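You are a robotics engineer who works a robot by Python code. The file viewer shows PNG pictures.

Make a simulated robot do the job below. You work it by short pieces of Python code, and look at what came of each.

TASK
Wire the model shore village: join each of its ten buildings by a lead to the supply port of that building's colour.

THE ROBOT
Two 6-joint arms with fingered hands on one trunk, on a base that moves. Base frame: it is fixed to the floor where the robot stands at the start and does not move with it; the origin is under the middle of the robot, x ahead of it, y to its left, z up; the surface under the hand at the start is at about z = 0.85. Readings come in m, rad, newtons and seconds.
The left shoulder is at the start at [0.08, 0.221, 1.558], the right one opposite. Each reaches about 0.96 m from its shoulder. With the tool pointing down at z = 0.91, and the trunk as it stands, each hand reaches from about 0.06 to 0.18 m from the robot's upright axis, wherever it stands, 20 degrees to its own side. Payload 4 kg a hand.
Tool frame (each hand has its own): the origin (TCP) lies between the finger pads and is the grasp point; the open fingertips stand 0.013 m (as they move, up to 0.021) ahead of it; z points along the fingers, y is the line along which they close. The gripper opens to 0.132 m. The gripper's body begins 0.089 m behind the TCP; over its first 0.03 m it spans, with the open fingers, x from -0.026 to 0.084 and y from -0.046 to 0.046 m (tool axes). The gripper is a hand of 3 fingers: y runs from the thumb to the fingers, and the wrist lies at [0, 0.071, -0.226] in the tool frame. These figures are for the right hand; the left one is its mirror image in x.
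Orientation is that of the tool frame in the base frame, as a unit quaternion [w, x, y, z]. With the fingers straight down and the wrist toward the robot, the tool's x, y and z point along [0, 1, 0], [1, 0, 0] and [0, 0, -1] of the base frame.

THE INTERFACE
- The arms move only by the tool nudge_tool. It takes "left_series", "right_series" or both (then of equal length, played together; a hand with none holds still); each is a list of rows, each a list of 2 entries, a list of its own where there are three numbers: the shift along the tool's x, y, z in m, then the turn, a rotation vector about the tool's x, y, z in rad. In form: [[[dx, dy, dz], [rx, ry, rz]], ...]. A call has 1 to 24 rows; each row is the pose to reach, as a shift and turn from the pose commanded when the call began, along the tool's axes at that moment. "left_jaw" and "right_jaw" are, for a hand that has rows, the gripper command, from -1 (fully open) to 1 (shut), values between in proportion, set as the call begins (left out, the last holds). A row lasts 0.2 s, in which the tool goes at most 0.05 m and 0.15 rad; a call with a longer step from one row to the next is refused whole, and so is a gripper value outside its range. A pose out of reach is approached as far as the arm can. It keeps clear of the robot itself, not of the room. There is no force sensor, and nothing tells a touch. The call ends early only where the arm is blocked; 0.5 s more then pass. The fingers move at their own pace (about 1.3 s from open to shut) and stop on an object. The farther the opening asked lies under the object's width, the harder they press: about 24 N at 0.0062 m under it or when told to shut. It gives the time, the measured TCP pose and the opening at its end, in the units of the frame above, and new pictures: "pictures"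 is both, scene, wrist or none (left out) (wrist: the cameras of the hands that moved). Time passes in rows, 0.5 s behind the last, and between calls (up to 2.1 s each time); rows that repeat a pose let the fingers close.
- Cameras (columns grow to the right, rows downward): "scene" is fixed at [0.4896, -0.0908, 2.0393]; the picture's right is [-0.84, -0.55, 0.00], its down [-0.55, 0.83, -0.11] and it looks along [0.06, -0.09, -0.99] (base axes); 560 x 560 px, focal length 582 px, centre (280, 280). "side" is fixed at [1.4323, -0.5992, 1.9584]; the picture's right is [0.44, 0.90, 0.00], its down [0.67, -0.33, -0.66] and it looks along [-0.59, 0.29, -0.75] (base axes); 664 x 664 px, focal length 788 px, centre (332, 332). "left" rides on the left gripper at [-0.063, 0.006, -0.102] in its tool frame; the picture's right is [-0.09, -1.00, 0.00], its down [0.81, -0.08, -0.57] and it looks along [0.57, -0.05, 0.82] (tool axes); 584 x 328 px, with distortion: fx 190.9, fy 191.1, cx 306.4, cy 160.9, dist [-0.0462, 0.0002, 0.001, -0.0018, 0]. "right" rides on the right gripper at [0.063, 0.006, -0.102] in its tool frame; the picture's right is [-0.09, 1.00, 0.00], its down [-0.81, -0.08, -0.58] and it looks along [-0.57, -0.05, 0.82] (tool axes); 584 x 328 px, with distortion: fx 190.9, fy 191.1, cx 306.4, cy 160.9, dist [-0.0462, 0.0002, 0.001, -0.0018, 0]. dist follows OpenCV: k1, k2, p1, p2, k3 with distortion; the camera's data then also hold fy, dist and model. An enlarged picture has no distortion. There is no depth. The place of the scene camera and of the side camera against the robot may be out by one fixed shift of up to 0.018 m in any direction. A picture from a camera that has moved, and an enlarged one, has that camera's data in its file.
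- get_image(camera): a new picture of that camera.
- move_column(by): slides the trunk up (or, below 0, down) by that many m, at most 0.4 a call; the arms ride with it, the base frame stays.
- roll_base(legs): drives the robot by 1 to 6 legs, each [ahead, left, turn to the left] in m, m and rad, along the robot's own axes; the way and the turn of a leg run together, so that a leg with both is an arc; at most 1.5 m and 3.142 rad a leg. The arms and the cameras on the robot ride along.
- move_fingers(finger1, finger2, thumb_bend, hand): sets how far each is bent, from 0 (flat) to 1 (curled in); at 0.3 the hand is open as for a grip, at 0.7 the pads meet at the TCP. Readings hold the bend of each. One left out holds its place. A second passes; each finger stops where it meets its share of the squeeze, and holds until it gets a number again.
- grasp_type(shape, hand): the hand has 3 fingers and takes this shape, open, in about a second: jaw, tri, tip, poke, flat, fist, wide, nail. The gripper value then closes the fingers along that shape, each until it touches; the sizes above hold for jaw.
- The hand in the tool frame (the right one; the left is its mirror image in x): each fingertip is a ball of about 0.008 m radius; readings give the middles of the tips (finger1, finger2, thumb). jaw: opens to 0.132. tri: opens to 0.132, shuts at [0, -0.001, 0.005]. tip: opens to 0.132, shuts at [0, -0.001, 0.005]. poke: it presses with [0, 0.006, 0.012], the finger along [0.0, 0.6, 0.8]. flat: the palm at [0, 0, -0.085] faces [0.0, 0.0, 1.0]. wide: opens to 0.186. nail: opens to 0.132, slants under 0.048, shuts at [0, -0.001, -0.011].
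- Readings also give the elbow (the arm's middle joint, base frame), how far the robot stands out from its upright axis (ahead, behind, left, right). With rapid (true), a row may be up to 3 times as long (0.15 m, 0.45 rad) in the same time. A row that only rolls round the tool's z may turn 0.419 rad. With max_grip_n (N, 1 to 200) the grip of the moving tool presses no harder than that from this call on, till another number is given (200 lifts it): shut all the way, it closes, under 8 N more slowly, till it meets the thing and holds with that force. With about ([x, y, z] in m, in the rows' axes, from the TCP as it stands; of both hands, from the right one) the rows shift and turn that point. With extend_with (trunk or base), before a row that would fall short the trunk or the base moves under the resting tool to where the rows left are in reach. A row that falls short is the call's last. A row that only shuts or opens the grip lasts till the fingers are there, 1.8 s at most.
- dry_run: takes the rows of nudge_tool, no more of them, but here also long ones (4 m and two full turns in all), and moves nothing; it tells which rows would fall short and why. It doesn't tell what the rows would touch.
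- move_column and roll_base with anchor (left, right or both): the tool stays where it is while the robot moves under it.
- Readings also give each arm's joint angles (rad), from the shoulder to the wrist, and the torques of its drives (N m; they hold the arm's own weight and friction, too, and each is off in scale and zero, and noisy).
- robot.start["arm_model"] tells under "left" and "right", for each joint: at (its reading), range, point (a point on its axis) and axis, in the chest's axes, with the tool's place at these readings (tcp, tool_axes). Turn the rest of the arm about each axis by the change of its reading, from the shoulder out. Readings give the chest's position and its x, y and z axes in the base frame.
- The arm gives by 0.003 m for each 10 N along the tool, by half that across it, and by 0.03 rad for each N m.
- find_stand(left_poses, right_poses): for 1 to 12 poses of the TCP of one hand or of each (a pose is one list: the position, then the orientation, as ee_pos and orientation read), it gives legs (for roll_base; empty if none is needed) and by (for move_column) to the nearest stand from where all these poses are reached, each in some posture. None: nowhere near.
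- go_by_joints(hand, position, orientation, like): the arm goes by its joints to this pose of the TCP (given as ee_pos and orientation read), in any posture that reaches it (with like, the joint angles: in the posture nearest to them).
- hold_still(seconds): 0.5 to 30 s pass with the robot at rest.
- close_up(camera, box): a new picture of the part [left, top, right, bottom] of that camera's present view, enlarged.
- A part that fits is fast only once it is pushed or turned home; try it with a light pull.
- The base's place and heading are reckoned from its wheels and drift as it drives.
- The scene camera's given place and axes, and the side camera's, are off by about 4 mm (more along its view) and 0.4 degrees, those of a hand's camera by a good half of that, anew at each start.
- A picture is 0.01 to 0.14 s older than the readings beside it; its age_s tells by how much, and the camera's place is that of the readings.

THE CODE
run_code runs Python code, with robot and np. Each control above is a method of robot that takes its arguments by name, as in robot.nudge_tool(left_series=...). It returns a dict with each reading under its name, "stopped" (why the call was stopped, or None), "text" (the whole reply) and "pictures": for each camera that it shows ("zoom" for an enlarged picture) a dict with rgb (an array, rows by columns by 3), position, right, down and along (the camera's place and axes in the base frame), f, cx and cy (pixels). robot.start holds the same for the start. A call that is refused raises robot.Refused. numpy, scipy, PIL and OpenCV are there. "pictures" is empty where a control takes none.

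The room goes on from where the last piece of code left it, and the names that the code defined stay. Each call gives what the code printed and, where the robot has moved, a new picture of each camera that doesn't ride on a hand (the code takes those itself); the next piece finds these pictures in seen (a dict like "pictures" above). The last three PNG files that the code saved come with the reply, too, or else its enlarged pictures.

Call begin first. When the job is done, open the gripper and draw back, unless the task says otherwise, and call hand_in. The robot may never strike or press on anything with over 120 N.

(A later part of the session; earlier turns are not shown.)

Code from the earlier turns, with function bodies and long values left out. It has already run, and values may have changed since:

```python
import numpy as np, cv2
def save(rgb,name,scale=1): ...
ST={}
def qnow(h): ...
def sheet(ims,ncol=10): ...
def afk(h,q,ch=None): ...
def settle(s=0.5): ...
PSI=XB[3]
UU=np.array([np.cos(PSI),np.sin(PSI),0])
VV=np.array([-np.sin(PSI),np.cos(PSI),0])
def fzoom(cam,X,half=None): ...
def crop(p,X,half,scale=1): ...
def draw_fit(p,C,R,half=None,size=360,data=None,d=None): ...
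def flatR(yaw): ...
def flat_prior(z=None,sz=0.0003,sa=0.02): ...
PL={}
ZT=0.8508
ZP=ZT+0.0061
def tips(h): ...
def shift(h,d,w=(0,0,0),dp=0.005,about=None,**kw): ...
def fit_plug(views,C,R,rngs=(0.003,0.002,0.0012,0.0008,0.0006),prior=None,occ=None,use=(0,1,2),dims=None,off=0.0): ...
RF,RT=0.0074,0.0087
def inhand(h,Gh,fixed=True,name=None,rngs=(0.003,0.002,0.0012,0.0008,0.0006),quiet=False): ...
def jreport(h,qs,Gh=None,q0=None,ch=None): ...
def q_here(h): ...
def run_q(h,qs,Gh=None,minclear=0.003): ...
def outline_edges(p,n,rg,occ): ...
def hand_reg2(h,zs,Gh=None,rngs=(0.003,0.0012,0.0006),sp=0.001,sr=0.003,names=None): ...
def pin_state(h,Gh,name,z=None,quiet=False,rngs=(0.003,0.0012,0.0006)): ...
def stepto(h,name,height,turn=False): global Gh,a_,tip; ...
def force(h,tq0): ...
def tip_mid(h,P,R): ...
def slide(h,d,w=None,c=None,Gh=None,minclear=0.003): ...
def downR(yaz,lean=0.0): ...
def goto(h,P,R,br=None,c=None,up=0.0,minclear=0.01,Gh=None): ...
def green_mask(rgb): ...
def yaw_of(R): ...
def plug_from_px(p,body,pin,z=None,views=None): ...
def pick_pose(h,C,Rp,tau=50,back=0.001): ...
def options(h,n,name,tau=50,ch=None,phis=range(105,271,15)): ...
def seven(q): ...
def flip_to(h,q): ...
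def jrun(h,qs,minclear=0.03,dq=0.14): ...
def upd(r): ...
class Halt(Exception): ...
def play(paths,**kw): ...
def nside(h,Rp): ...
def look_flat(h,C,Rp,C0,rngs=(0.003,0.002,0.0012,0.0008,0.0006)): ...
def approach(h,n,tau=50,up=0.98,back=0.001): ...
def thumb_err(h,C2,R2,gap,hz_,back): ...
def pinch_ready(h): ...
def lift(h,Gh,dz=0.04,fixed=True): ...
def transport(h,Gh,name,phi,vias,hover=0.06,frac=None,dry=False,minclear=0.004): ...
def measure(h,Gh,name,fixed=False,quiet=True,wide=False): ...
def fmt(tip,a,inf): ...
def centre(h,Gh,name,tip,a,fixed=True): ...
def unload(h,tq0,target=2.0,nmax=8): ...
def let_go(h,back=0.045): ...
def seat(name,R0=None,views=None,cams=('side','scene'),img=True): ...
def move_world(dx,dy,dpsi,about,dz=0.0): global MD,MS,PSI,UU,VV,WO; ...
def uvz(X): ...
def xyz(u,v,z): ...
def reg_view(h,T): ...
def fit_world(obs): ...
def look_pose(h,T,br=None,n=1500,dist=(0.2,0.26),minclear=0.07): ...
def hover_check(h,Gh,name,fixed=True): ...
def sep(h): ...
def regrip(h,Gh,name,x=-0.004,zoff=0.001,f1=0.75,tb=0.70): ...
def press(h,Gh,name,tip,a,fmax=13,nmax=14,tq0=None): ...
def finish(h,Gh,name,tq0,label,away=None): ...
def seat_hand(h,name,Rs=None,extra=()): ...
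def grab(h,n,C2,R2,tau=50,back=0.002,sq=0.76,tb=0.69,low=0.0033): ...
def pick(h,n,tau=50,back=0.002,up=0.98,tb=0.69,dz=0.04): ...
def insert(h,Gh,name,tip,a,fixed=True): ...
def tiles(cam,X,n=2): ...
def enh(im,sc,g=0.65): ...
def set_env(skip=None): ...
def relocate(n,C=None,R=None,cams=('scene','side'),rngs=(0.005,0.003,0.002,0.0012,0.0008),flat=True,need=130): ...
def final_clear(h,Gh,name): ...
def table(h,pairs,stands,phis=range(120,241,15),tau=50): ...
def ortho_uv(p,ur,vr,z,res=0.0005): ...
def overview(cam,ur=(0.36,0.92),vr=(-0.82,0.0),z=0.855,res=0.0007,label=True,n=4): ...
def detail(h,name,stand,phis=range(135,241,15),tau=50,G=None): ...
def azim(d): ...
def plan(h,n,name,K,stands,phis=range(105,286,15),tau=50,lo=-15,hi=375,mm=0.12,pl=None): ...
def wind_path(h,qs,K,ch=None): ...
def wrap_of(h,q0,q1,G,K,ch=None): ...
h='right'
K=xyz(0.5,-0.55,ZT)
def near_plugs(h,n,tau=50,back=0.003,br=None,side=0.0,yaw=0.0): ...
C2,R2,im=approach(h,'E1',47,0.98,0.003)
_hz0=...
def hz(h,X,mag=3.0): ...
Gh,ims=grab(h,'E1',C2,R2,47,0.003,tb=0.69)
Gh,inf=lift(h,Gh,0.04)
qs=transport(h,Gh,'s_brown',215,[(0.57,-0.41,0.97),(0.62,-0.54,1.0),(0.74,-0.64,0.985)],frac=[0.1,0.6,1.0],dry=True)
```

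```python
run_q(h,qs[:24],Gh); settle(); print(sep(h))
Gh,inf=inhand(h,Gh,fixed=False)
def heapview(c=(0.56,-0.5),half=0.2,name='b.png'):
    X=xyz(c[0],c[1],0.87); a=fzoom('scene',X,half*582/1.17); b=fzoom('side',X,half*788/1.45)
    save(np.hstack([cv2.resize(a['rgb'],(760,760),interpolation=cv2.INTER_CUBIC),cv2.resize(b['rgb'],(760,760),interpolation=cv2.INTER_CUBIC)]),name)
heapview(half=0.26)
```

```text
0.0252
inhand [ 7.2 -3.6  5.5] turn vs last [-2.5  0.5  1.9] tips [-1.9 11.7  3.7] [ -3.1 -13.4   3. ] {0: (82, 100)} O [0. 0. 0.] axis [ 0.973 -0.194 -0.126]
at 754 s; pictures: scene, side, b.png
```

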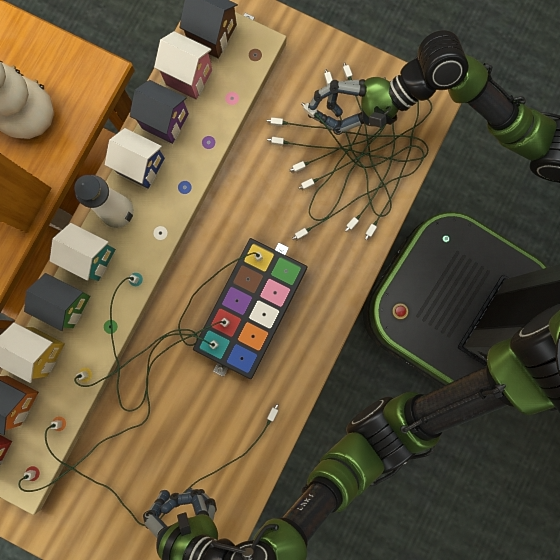

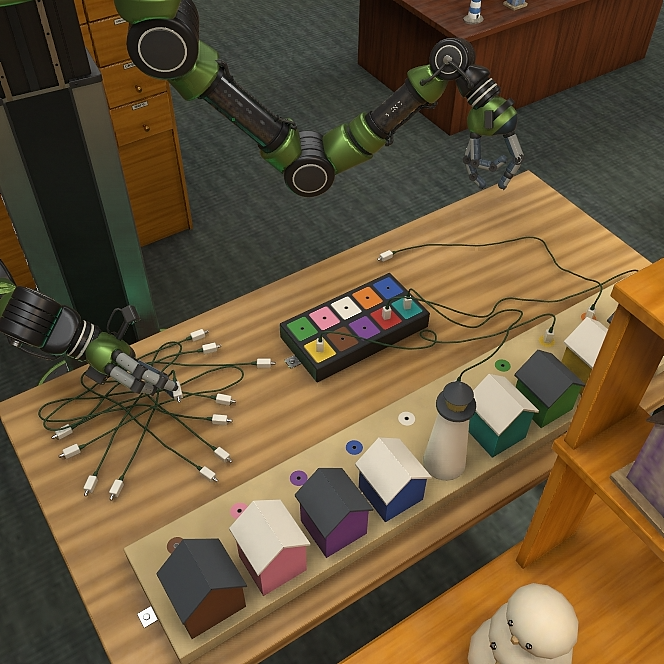

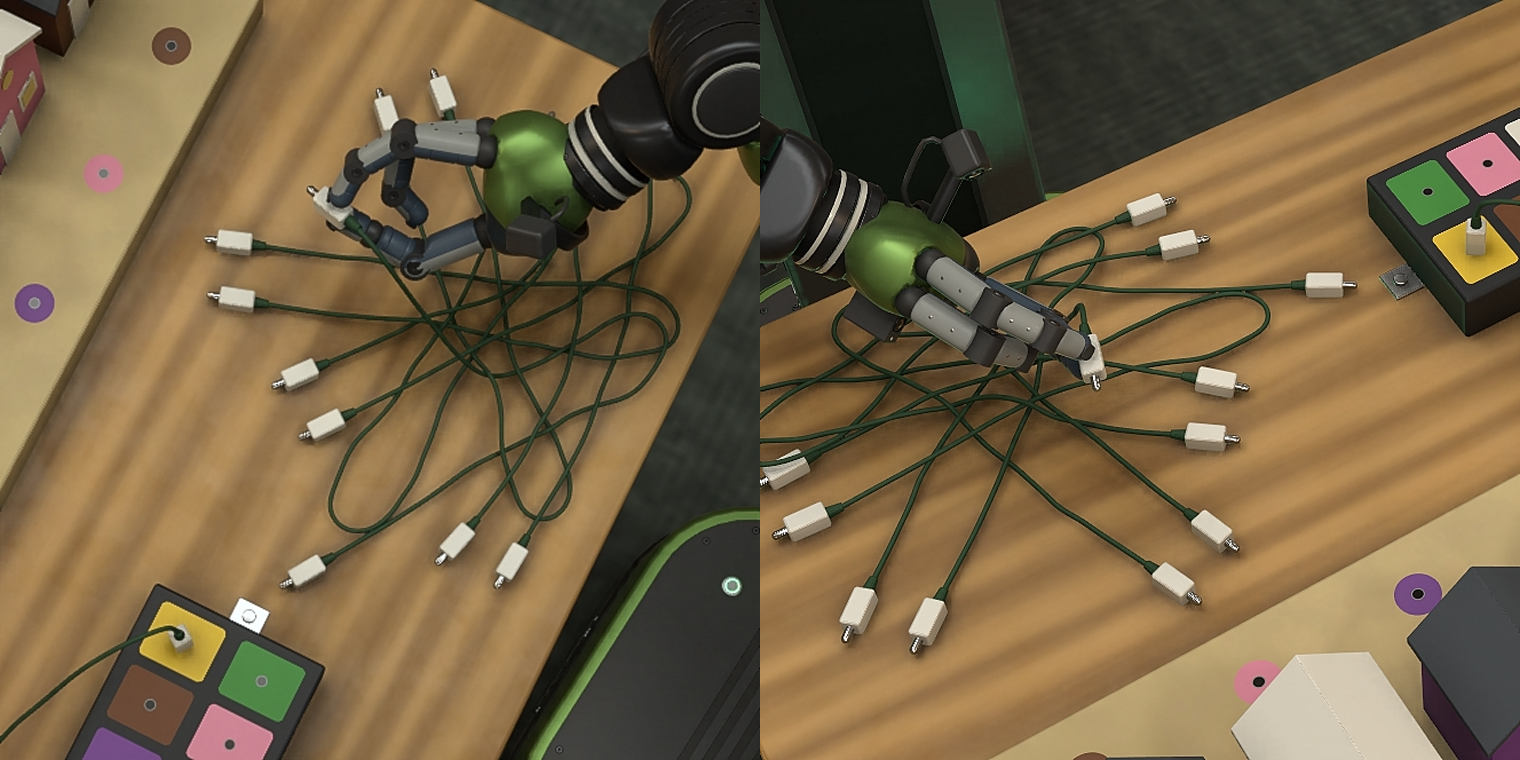

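```python
transport(h,Gh,'s_brown',215,[(0.74,-0.64,0.985)],frac=[1.0]); print(sep(h))
Gh,tip,a_=hover_check(h,Gh,'s_brown',fixed=True); final_clear(h,Gh,'s_brown')
heapview((0.6,-0.53),0.26)
```

```text
transport True {'n': 20, 'margin': 0.462, 'clear': (0.0352, 'houses', 6), 'plug': 0.0375, 'armarm': 0.392, 'minq5': 1.54} [ 0.03  0.7   1.13  1.26 -1.55  1.24]
0.0252
inhand [ 7.2 -4.   6.5] turn vs last [ 0.4  3.5 -0.8] tips [-2.9 12.2  4.2] [ -3.7 -13.    3.7] {0: (71, 92), 1: (88, 116), 2: (114, 125)} O [1.3 0.1 1.5] axis [ 0.043  0.048 -0.998]
pin tip mm [ 0.28  3.84 37.01] tilt deg [ 2.8 -2.5] reg [ 1.3  0.6  0.8  0.9 -0.8  0.1] {'s_pink': 65, 's_brown': 39, 's_purple': 72} sd [0.18 0.15 0.4 ]
final clearance {'board': (0.0003, 6)} marg 0.49
at 762 s; pictures: scene, side, a.png, b.png
```

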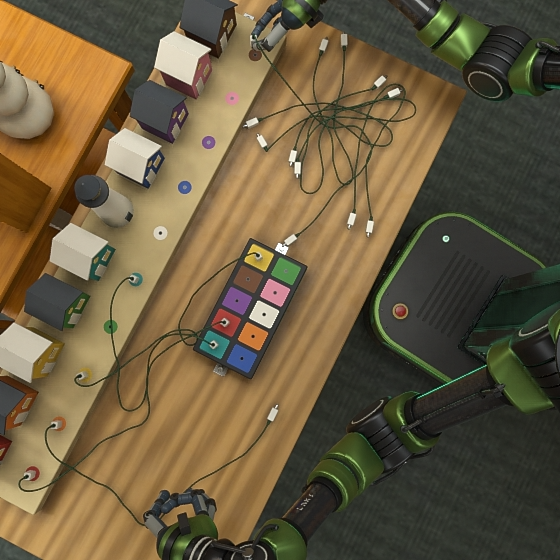

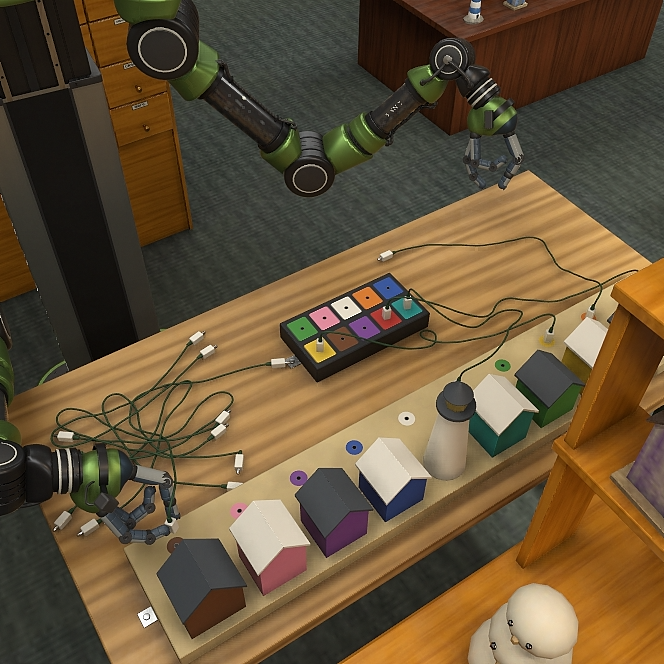

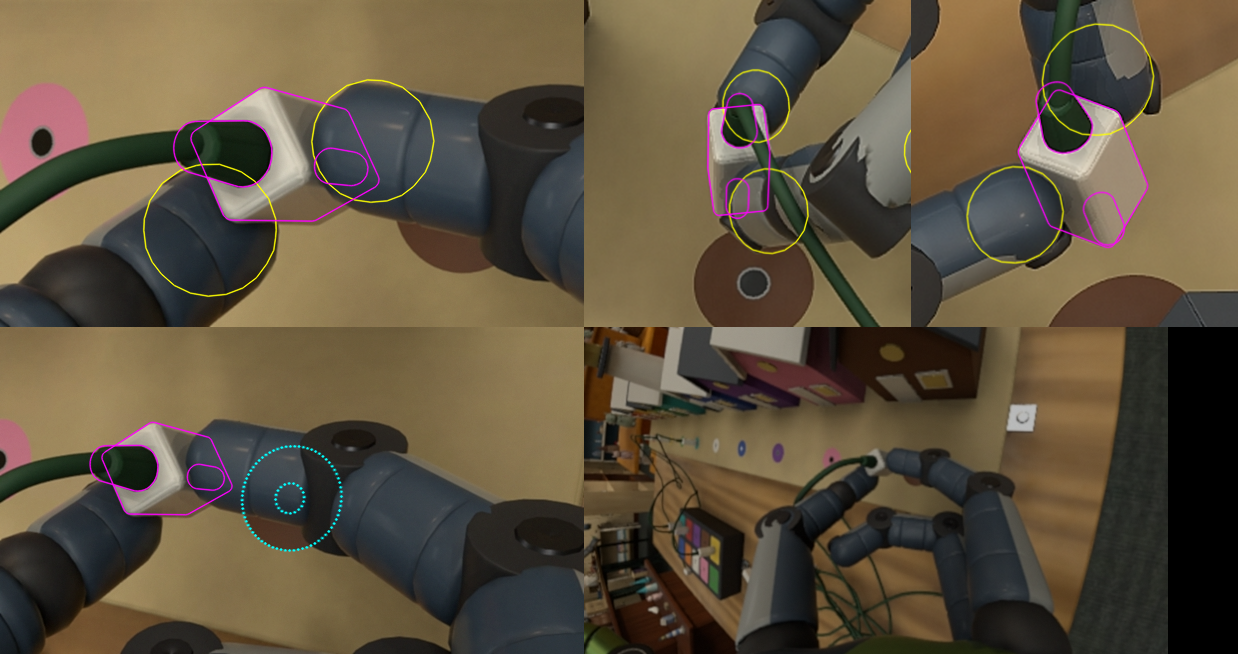

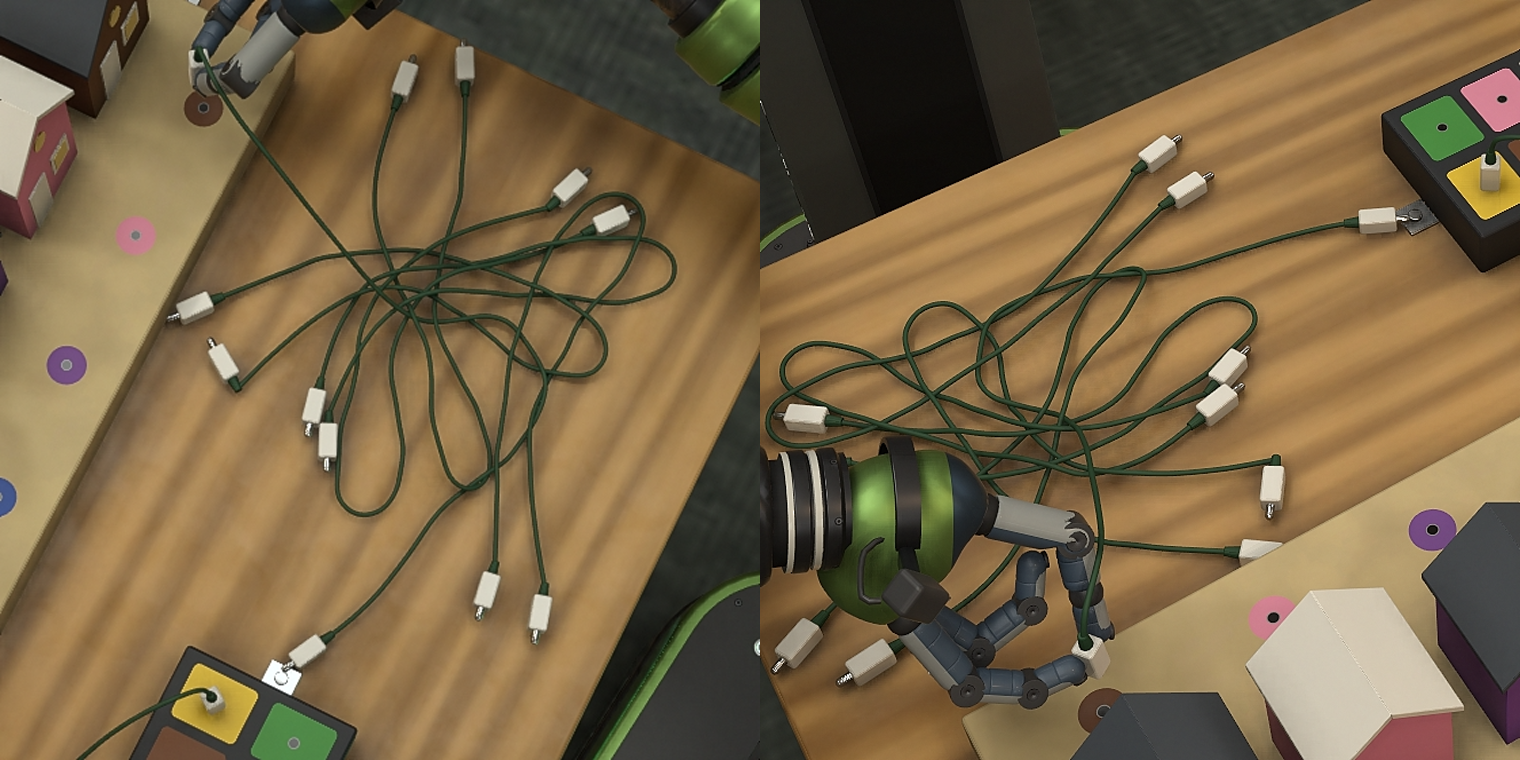

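```python
print(Gh[1][:,0])
Gh,tip,a_,tq0,res=insert(h,Gh,'s_brown',tip,a_)
heapview((0.6,-0.58),0.26)
```

```text
[-0.5139  0.3802  0.769 ]
  8mm tip [-0.67  0.7   8.89] tilt [-0.7  1. ] reg 169 fit 280 f [-2.5 11.9  4. ] th [ -2.8 -13.2   3.3]
  2mm tip [-0.32 -2.31  2.97] tilt [-1.5 -1.1] reg 183 fit 92 f [-2.  11.6  3.7] th [ -2.4 -13.5   2.8]
  2mm tip [-0.25  0.15  1.7 ] tilt [ 0.2 -0.1] reg 178 fit 93 f [-2.  11.6  3.7] th [ -2.4 -13.5   2.8]
   0 F [ 1.1 -2.5  2.9] tip [-0.24 -0.49 -0.98] tilt [-0.5 -2.6] reg 181 fit 96 f [-1.7 11.7  3.8] th [ -2.8 -13.4   2.7] 0.0252
   1 F [ 1.  -3.1  5. ] tip [-0.1  -0.61 -2.47] tilt [-0.  -4.2] reg 185 fit 102 f [-1.1 11.9  3.6] th [ -2.7 -13.9   2.1] 0.0258
   2 F [-0.1 -1.   5.9] tip [ 0.03 -0.82 -3.31] tilt [ 1.  -2.2] reg 191 fit 101 f [-0.6 11.9  3.3] th [ -1.8 -13.9   2.2] 0.0258
   3 F [-0.8 -2.   8.8] tip [ 0.02 -0.82 -4.17] tilt [ 1.4 -1.8] reg 186 fit 101 f [-0.8 11.7  3. ] th [ -1.2 -13.7   2.1] 0.0254
   4 F [-0.3 -0.8  8.5] tip [ 0.13 -0.95 -4.78] tilt [ 2.2 -1. ] reg 191 fit 97 f [-0.7 12.   3.7] th [  0.2 -13.2   1.9] 0.0253
   5 F [-1.3 -1.7  9.8] tip [ 0.1  -0.95 -4.85] tilt [ 0.9 -0.5] reg 191 fit 104 f [ 0.  11.8  3.5] th [  0.3 -13.5   2.7] 0.0254
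   6 F [-0.8 -1.1  7.9] tip [ 0.2  -0.73 -8.86] tilt [1.2 0.2] reg 196 fit 101 f [-0.  11.8  3.5] th [  0.4 -13.5   2.7] 0.0254
   7 F [-1.9 -0.4  9.5] tip [ 0.09 -0.75 -9.09] tilt [ 0.1 -0.8] reg 193 fit 103 f [ 0.3 12.1  3.5] th [  0.8 -13.3   2.7] 0.0254
   8 F [-1.3 -0.8 10.8] tip [ 0.06 -0.9  -8.96] tilt [ 0.  -0.9] reg 196 fit 102 f [ 2.  12.2  3.3] th [  2.4 -13.2   2.5] 0.0254
   9 F [-1.3 -0.7 11.7] tip [ 0.16 -0.82 -9.11] tilt [ 0.2 -0.9] reg 197 fit 102 f [ 3.  12.2  3.3] th [  3.4 -13.1   2.5] 0.0254
   -> slid
  unloaded [1.4 0.6 1.7]
  regrip shift [-1.   5.8  7.5]
  again [-1.6 -0.6  0. ] {0: (125, 145)} tilt [-0.1 -0.9]
  closed [ 0.0121  0.0141  0.0036  0.     -0.0088  0.0029] [0.67, 1.0, 0.72] 0.0259
   tip [-0.08 -0.75 -8.66] tilt [-0.8  1.2] reg 193 fit 93 f [ 1.1 12.4  1.4] th [ -0.8 -13.5   1.8]
   0 F [-0.8  2.8  3.1] tip [-0.05 -0.73 -8.59] tilt [-0.6  1.6] reg 190 fit 85 f [ 1.5 12.2  1.6] th [  0.1 -12.5   1.6] 0.0248
   1 F [1.3 4.4 5.7] tip [-0.1  -0.48 -8.79] tilt [0.1 2. ] reg 191 fit 86 f [ 1.6 11.6  1. ] th [  0.2 -12.3   1.6] 0.024
   2 F [ 2.  -1.7  4.6] tip [ 0.01 -0.56 -8.88] tilt [ 1.6 -0.2] reg 195 fit 98 f [ 2.3 10.9  1.9] th [  1.1 -14.4  -1.7] 0.0256
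   3 F [2.  1.8 4.7] tip [-0.1  -0.51 -9.02] tilt [0.5 0.8] reg 195 fit 97 f [ 4.6 11.5  0.3] th [  2.7 -13.6   0.1] 0.0251
   4 F [0.6 2.2 8. ] tip [-0.17 -0.56 -8.84] tilt [0.3 0.8] reg 196 fit 95 f [ 5.1 11.5  0.2] th [  3.3 -13.5  -0.2] 0.0251
   5 F [-0.3  0.6 11.5] tip [-0.12 -0.67 -9.  ] tilt [ 0.  -1.1] reg 194 fit 104 f [ 4.1 11.5  0.3] th [  3.6 -13.6   0.3] 0.0252
   -> slid
  unloaded [-0.8 -0.4  1.4]
  regrip shift [ 0.1 -4.1  8.5]
  again [0.2 1.7 0. ] {0: (117, 144)} tilt [ 0.3 -1.2]
  closed [ 0.0116  0.0118  0.0042  0.0004 -0.0085  0.0044] [0.68, 1.0, 0.7] 0.0232
   tip [-0.44 -0.41 -8.94] tilt [-0.5  0.4] reg 185 fit 77 f [-5.9 11.4  0.7] th [ -7.1 -11.7   0.2]
   0 F [-0.8  3.2  3.4] tip [-0.34 -0.28 -9.18] tilt [-0.4  0.5] reg 185 fit 75 f [-6.  11.5  0.9] th [ -7.1 -11.7   0.4] 0.0232
   1 F [-1.   3.   6.8] tip [-0.38 -0.26 -9.24] tilt [-0.2  0.4] reg 184 fit 77 f [-5.6 11.5  0.9] th [ -6.7 -11.6   0.4] 0.0232
   2 F [-1.2  3.   8.5] tip [-0.3  -0.25 -9.39] tilt [-0.1  0.3] reg 186 fit 81 f [-6.5 11.9  1.9] th [ -7.1 -13.   -0.8] 0.025
   3 F [-0.1  3.1 10.7] tip [-0.27 -0.48 -8.92] tilt [0.3 0. ] reg 184 fit 83 f [-5.5 11.7  1.6] th [ -4.6 -11.9  -0.6] 0.0236
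   4 F [ 2.2 -1.3  8.3] tip [-0.2  -0.35 -9.46] tilt [ 0.5 -0.8] reg 188 fit 94 f [-5.  11.7  1.6] th [ -4.1 -12.3  -1.2] 0.0242
   5 F [ 2.  -1.3 10.6] tip [-0.27 -0.41 -9.32] tilt [ 0.4 -0.7] reg 188 fit 96 f [-4.2 11.8  1.1] th [ -2.9 -11.8  -2.2] 0.0238
   6 F [ 2.7 -2.1 12.3] tip [-0.33 -0.19 -9.66] tilt [-0.2 -0.4] reg 188 fit 96 f [-4.9 11.1  1.8] th [ -3.5 -14.   -1. ] 0.0253
   7 F [ 2.3  0.5 15. ] tip [-0.28 -0.31 -9.46] tilt [-0.2 -0.3] reg 188 fit 94 f [-3.9 11.5  1. ] th [ -2.2 -13.2  -0.7] 0.0248
   -> home
at 820 s; pictures: scene, side, a.png, b.png
```

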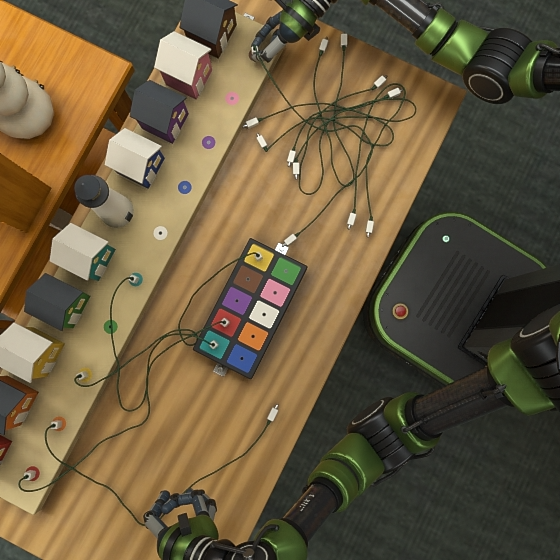

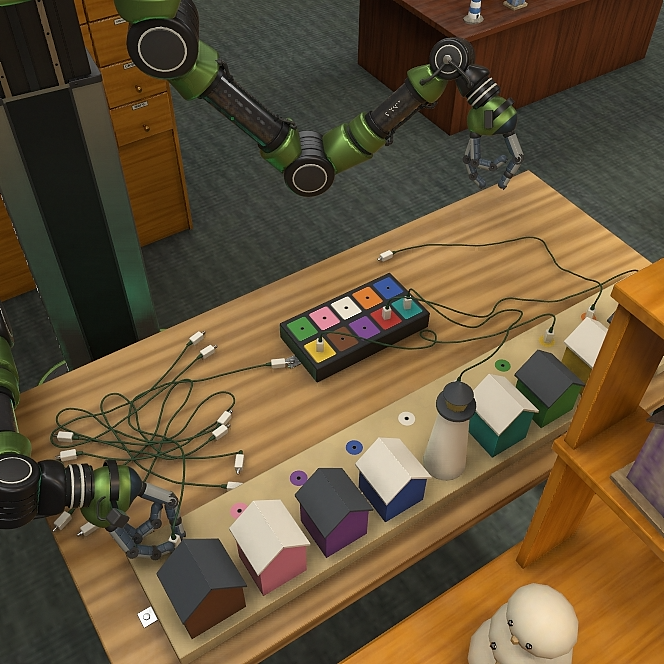

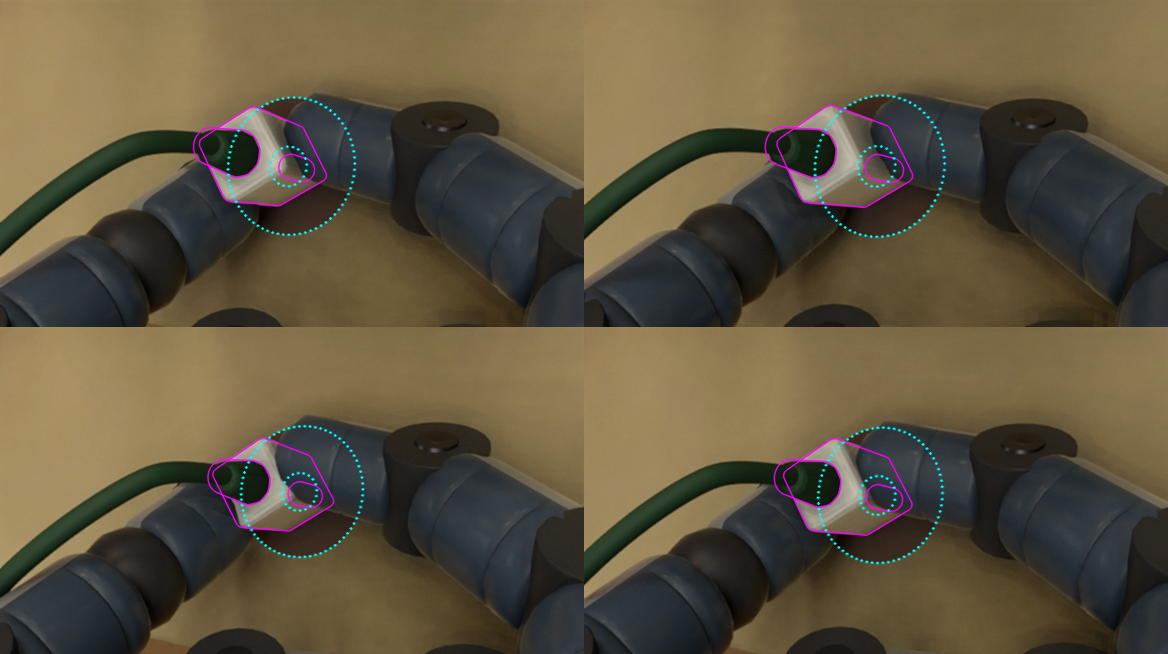

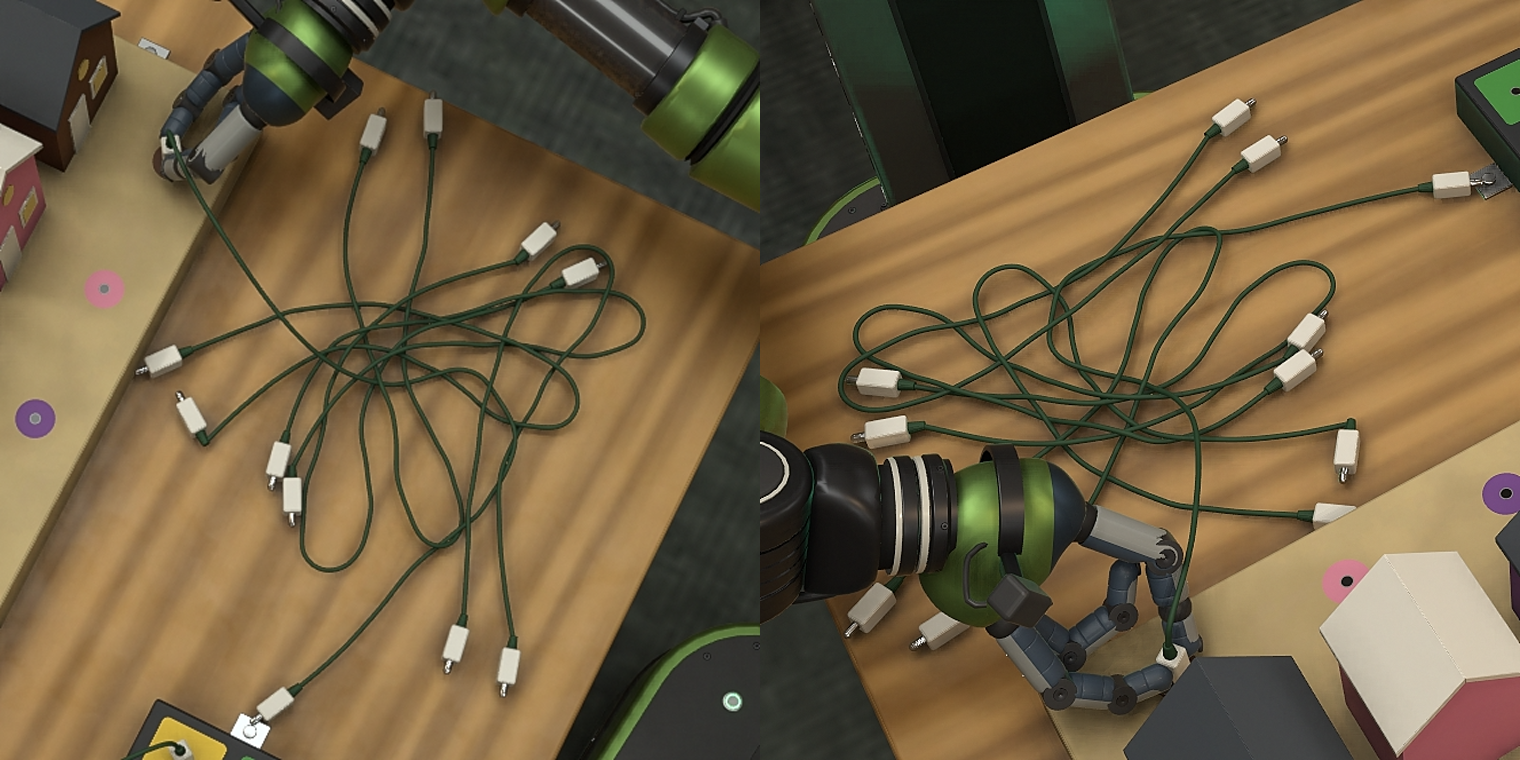

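```python
save(finish(h,Gh,'s_brown',tq0,'E1'),'b.png',1.5); set_env()
```

```text
unloaded [-0.7  0.5 -0.1]
  pull [-2.1 -1.7 -3.8] tip [-0.44 -0.36 -9.05] tilt [-2.5  0.1] reg 186 fit 89 f [-5.  11.8  0.8] th [ -3.9 -11.6  -0.7]
  reg [-1.   0.6 -1. ] {'s_pink': 92, 's_brown': 99, 's_purple': 72}
s_brown centre height 13.15 lowest edge 0.91 tilt 2.0 xy [-0.7 -0.5] {0: (99, 145)}
at 833 s; pictures: scene, side, b.png
```

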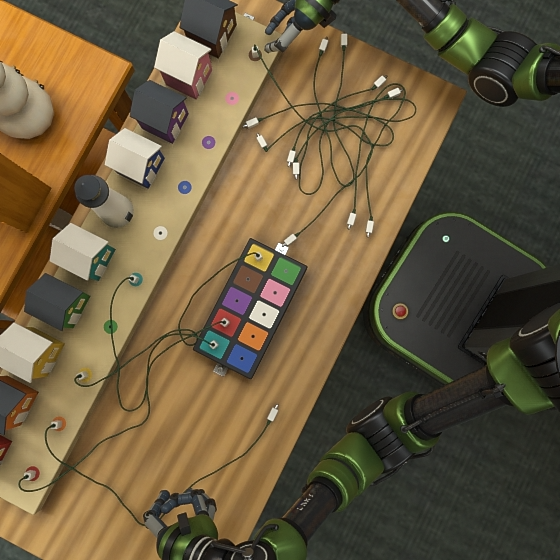

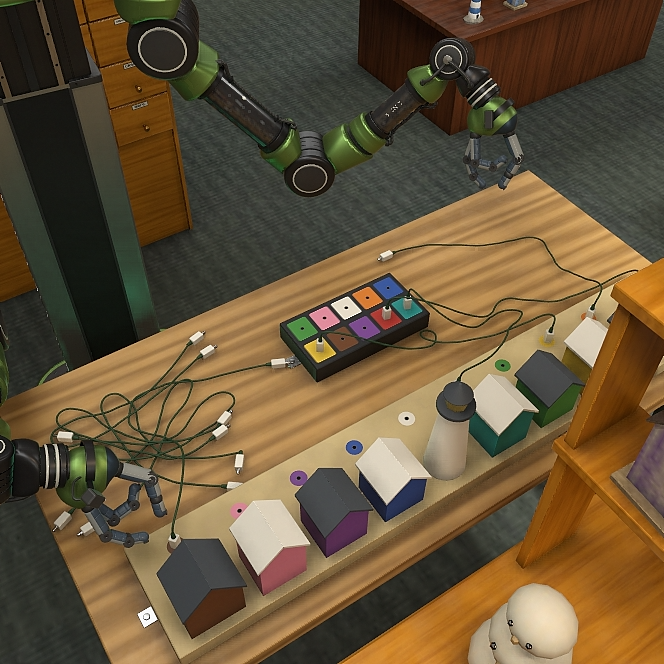

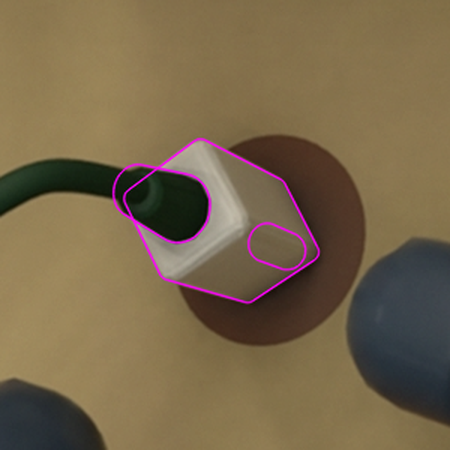

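```python
slide(h,[0,0,0.10]-0.03*UU-0.03*VV); print(np.round(qnow(h),2))
RPARK=[0.75,0.55,1.75,0.3,-1.7,0.0]
print(jreport(h,[RPARK],q0=q_here(h))); jrun(h,[RPARK]); settle()
im,ps=overview('scene',label=True); save(im,'a.png')
z=fzoom('scene',xyz(0.58,-0.58,0.855),55); save(z['rgb'],'b.png',2)
```

```text
[ 0.11  0.5   1.71  1.21 -1.59  1.3 ]
{'clear': (0.072, 'table', np.int64(18)), 'plug': (9.0,), 'armarm': 0.406, 'track': [[0.736, -0.698, 1.034], [0.751, -0.792, 1.036], [0.75, -0.886, 1.041], [0.734, -0.976, 1.049], [0.704, -1.06, 1.057], [0.662, -1.137, 1.064], [0.595, -1.222, 1.069]]}
at 839 s; pictures: scene, side, a.png, b.png
```

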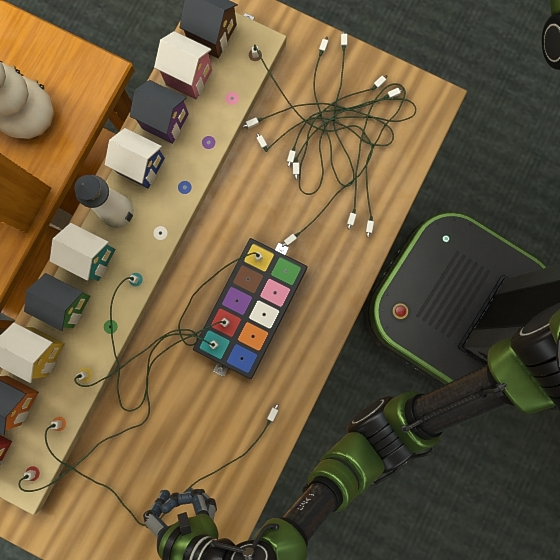

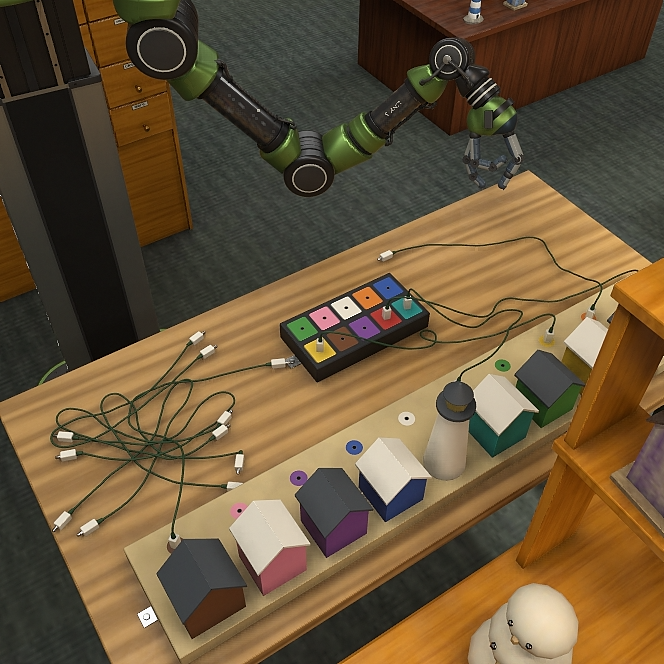

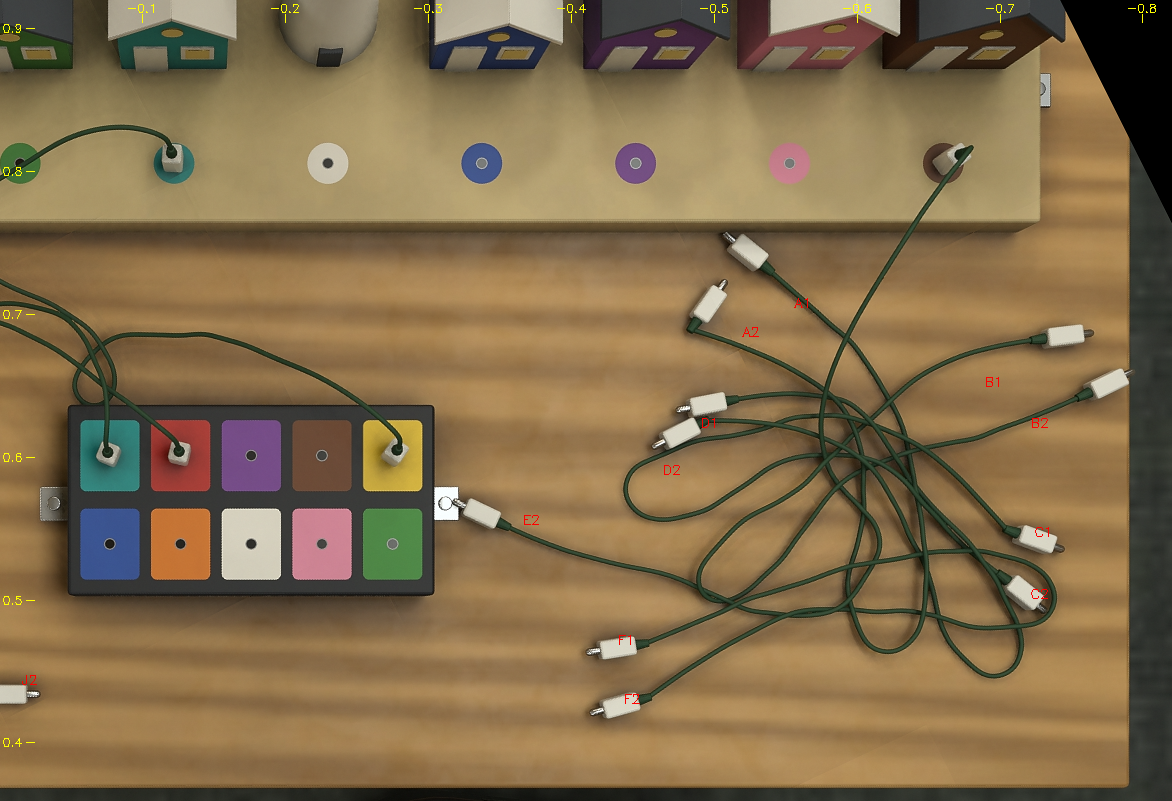

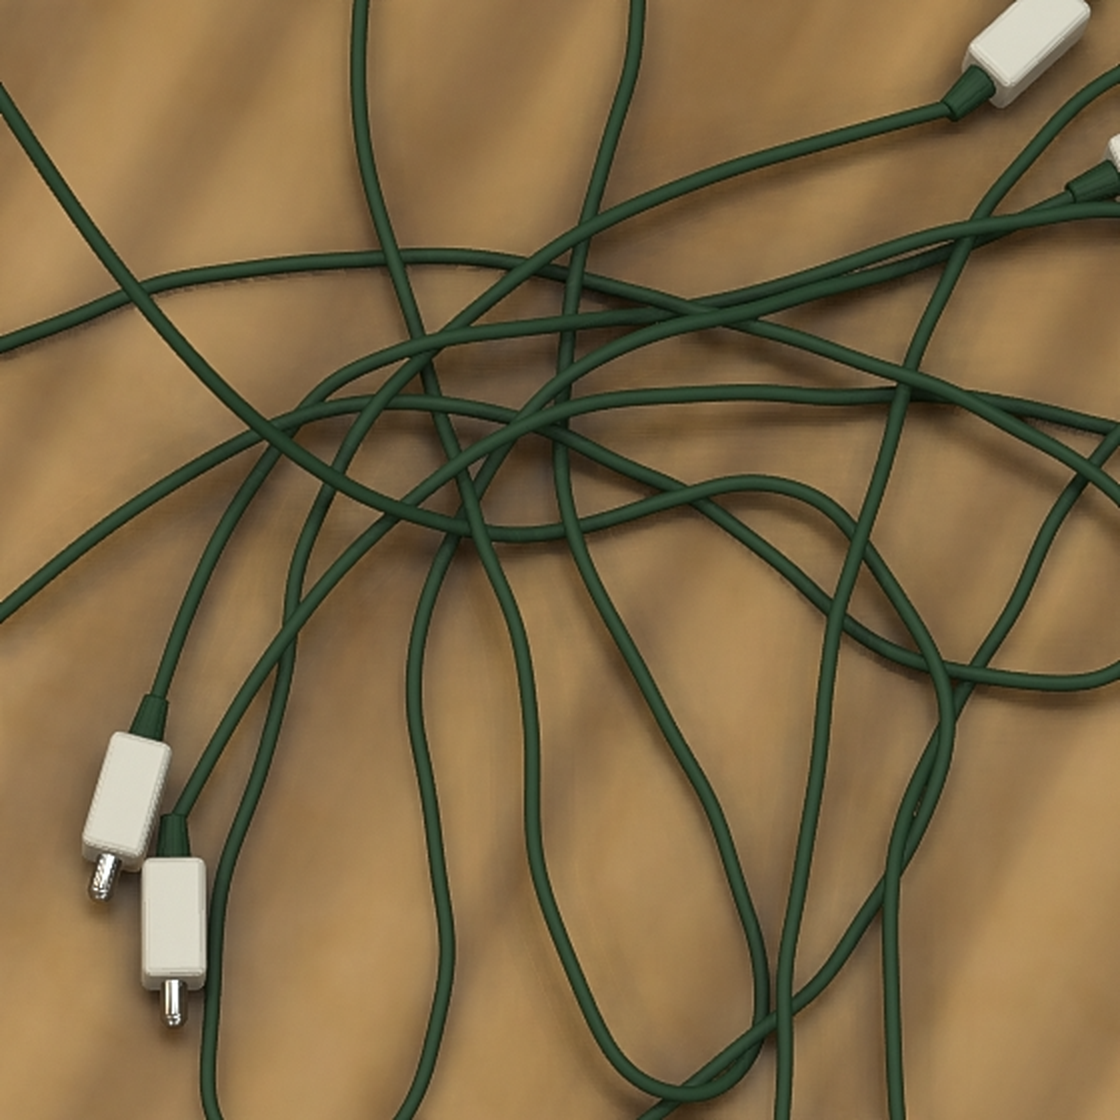

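```python
lib='''
def reseed(g,cams=('scene','side')):
    ims=[]
    for n,(u,v,y) in g.items():
        C=xyz(u,v,ZP); R=flatR(np.radians(y)+PSI)
        try:
            z=crop(fzoom('scene',C),C,130); C,R,inf=fit_plug([z],C,R,(0.005,0.004,0.003,0.002,0.001),flat_prior(ZP,0.0005,0.05)); PL[n]=(C,R)
            ims.append(relocate(n,cams=cams,need=100))
        except Halt as e:
            print('   poor',n); ims.append(np.hstack([draw_fit(z,C,R,size=300)]*2))
    return sheet([cv2.resize(i,(400,200)) for i in ims],3)
def press(h,Gh,name,tip,a,fmax=10.5,nmax=14,tq0=None):
    tq0=tq0 or ST[h+'_joint torques']; ims=[]; res='steps'; deep=0
    for k in range(nmax):
        lat=-tip[:2]*0.8 if tip[2]>-0.001 else np.clip(a[:2]*0.016,-0.001,0.001)
        shift(h,np.r_[lat,-0.0025 if tip[2]>-0.0075 else -0.0018]); settle()
        F=force(h,tq0); Gh,tip,a,inf=measure(h,Gh,name,wide=True); ims.append(inf['im']); print('  ',k,'F',np.round(F,1),fmt(tip,a,inf),sep(h))
        room=0.022+tip[2]-inf['t'][2,0]/1000-RT; deep=deep+1 if tip[2]<-0.0082 else 0
        if np.hypot(*a[:2])>0.2 or np.hypot(*tip[:2])>0.003: res='OFF'; break
        if deep>=2 and (F[2]>fmax or deep>=4): res='home'; break
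        if room<0.001 or (tip[2]>-0.007 and inf['t'][2,0]>3.5): res='slid'; break
        if F[2]>20: res='stuck'; break
    print('   ->',res)
    return Gh,tip,a,tq0,ims,res
'''
open('/workdir/lib46.py','w').write(lib); exec(lib)
save(reseed({'A1':(.745,-.524,50),'A2':(.709,-.497,-35),'B1':(.686,-.746,-85),'B2':(.652,-.775,-66),'C1':(.542,-.725,-110),'C2':(.505,-.715,-130),'D1':(.637,-.496,102),'D2':(.617,-.478,118),'E2':(.56,-.338,66),'F1':(.467,-.433,98),'F2':(.425,-.433,106)}),'a.png')
K=xyz(0.51,-0.5,ZT); near_plugs(h,'E2'); plan('right','E2','p_brown',K,[None],phis=range(120,256,5),lo=-190,hi=190)
```

```text
A1 uvz [ 0.7428 -0.5225  0.8572] yaw(uv) 51.3 pitch,roll [0.7 2.6] {0: (165, 204), 1: (100, 109)}
A2 uvz [ 0.7062 -0.4947  0.857 ] yaw(uv) -35.5 pitch,roll [-0.1  2.1] {0: (154, 198), 1: (163, 192)}
B1 uvz [ 0.6844 -0.7422  0.8571] yaw(uv) -83.1 pitch,roll [ 0.9 -1.2] {0: (187, 204), 1: (158, 215)}
B2 uvz [ 0.6509 -0.7727  0.857 ] yaw(uv) -64.3 pitch,roll [0.5 2.7] {0: (170, 203), 1: (177, 213)}
C1 uvz [ 0.5425 -0.723   0.8569] yaw(uv) -109.9 pitch,roll [ 0.4 -1.5] {0: (177, 204), 1: (170, 211)}
C2 uvz [ 0.5055 -0.7141  0.8569] yaw(uv) -129.1 pitch,roll [ 0.6 -0.5] {0: (135, 190), 1: (164, 203)}
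D1 uvz [ 0.6368 -0.4936  0.8573] yaw(uv) 100.5 pitch,roll [ 0.7 -0.6] {0: (111, 198), 1: (174, 204)}
D2 uvz [ 0.6166 -0.4749  0.857 ] yaw(uv) 116.5 pitch,roll [ 1.  -2.6] {0: (151, 198), 1: (136, 162)}
E2 uvz [ 0.5604 -0.336   0.8569] yaw(uv) 64.6 pitch,roll [0.1 2.5] {0: (168, 196), 1: (152, 205)}
F1 uvz [ 0.4668 -0.4309  0.8569] yaw(uv) 98.6 pitch,roll [ 0.5 -1.9] {0: (149, 196), 1: (165, 203)}
F2 uvz [ 0.4268 -0.4331  0.857 ] yaw(uv) 104.9 pitch,roll [ 0.6 -2.3] {0: (154, 198), 1: (165, 200)}
E2 50 q [-0.79  0.23  1.76 -0.37 -1.29 -1.31] marg 0.72 near {'F1': (0.0076, 14)} arm clear [0.02  0.052 0.09  0.113 0.128 0.102 0.095 0.104]
== right E2 p_brown
    None  | A m0.72 140:110 145:113 150:115 | B m0.09 140:110 145:113 150:115 155:118 160:121 165:123 170:126 175:129
at 839 s; pictures: a.png
```

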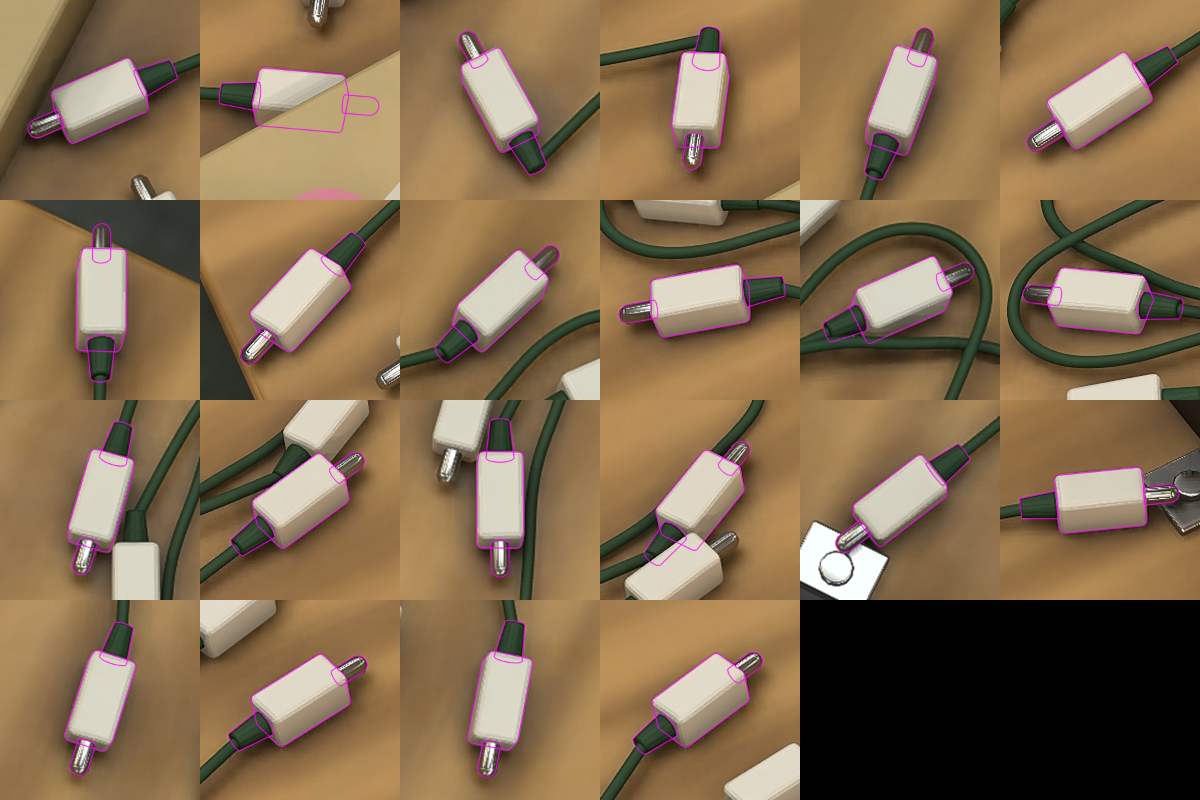

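```python
Gh=pick(h,'E2',back=0.004,up=0.98)
for ph in (140,145,150): 
    try: qs=transport(h,Gh,'p_brown',ph,[(0.55,-0.345,0.975),(0.565,-0.27,0.975)],frac=[0.3,1.0],dry=True)
    except Exception as e: print(ph,e)
detail(h,'p_brown',None,range(130,166,5),G=Gh)
```

```text
approach: fit-map [ 0.1 -0.9  0.3] [ 0.5 -1.6  0.8] {0: (102, 124)} thumb [ -4.5 -17.6  15.8]
  last step [-1.4  1.3 -3.5] {0: (79, 98)}
  left over [-1.4 -1.3 -0.3] {0: (74, 98)}
  closed [ 0.0121  0.0104  0.0014  0.0004 -0.0129  0.0037] [0.7, 1.0, 0.69] 0.0262
inhand [ 7.6 -1.7  8.2] turn vs last [-0.7 -0.2  9.1] tips [-2.5 13.3  5.5] [ -4.2 -12.8   4. ] {0: (58, 71)} O [0. 0. 0.] axis [0.202 0.979 0.019]
  lifted [ 0.0121  0.0104  0.0014  0.0004 -0.0129  0.0037] 0.0262
inhand [ 8.1 -1.8  7.4] turn vs last [-2.5  0.7 -0.8] tips [-1.8 12.7  6. ] [ -3.1 -13.3   3.2] {0: (49, 62), 1: (56, 96), 2: (99, 115)} O [-0.9  1.1 -0.8] axis [0.216 0.976 0.007]
transport True {'n': 26, 'margin': 0.364, 'clear': (0.0337, 'p_yellow', 5), 'plug': 0.0291, 'armarm': 0.042, 'minq5': 1.17} [-1.17  0.89  0.81 -1.15 -1.17 -2.46]
transport True {'n': 26, 'margin': 0.437, 'clear': (0.0333, 'p_yellow', 5), 'plug': 0.0274, 'armarm': 0.046, 'minq5': 1.11} [-1.16  0.82  0.95 -1.09 -1.11 -2.57]
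transport True {'n': 26, 'margin': 0.333, 'clear': (0.0326, 'p_yellow', 5), 'plug': 0.0273, 'armarm': 0.052, 'minq5': 1.06} [-1.16  0.76  1.06 -1.02 -1.06 -2.67]
  130 none none
  135 | A [-1.17  1.07  0.32 -1.29 -1.14 -2.1 ] m-0.13 | B [-1.17  1.07  0.32  1.85  1.14  1.04] m-0.13 {}
  140 | A [-1.17  0.91  0.65 -1.21 -1.11 -2.3 ] m0.20 | B [-1.17  0.91  0.65  1.93  1.11  0.84] m0.20 {}
  145 | A [-1.16  0.82  0.82 -1.15 -1.05 -2.43] m0.37 | B [-1.16  0.82  0.82  1.99  1.05  0.71] m0.37 {}
  150 | A [-1.16  0.75  0.95 -1.09 -0.99 -2.54] m0.46 | B [-1.16  0.75  0.95  2.05  0.99  0.6 ] m0.50 {}
  155 | A [-1.14  0.69  1.05 -1.01 -0.93 -2.65] m0.35 | B [-1.14  0.69  1.05  2.13  0.93  0.49] m0.60 {'p_yellow': (0.0197, 6)}
  160 | A [-1.13  0.64  1.14 -0.92 -0.87 -2.76] m0.24 | B [-1.13  0.64  1.14  2.22  0.87  0.38] m0.64 {'p_yellow': (0.0167, 6)}
  165 | A [-1.11  0.59  1.22 -0.82 -0.82 -2.88] m0.12 | B [-1.11  0.59  1.22  2.32  0.82  0.26] m0.54 {'p_yellow': (0.0135, 6)}
at 860 s; pictures: scene, side, a.png
```

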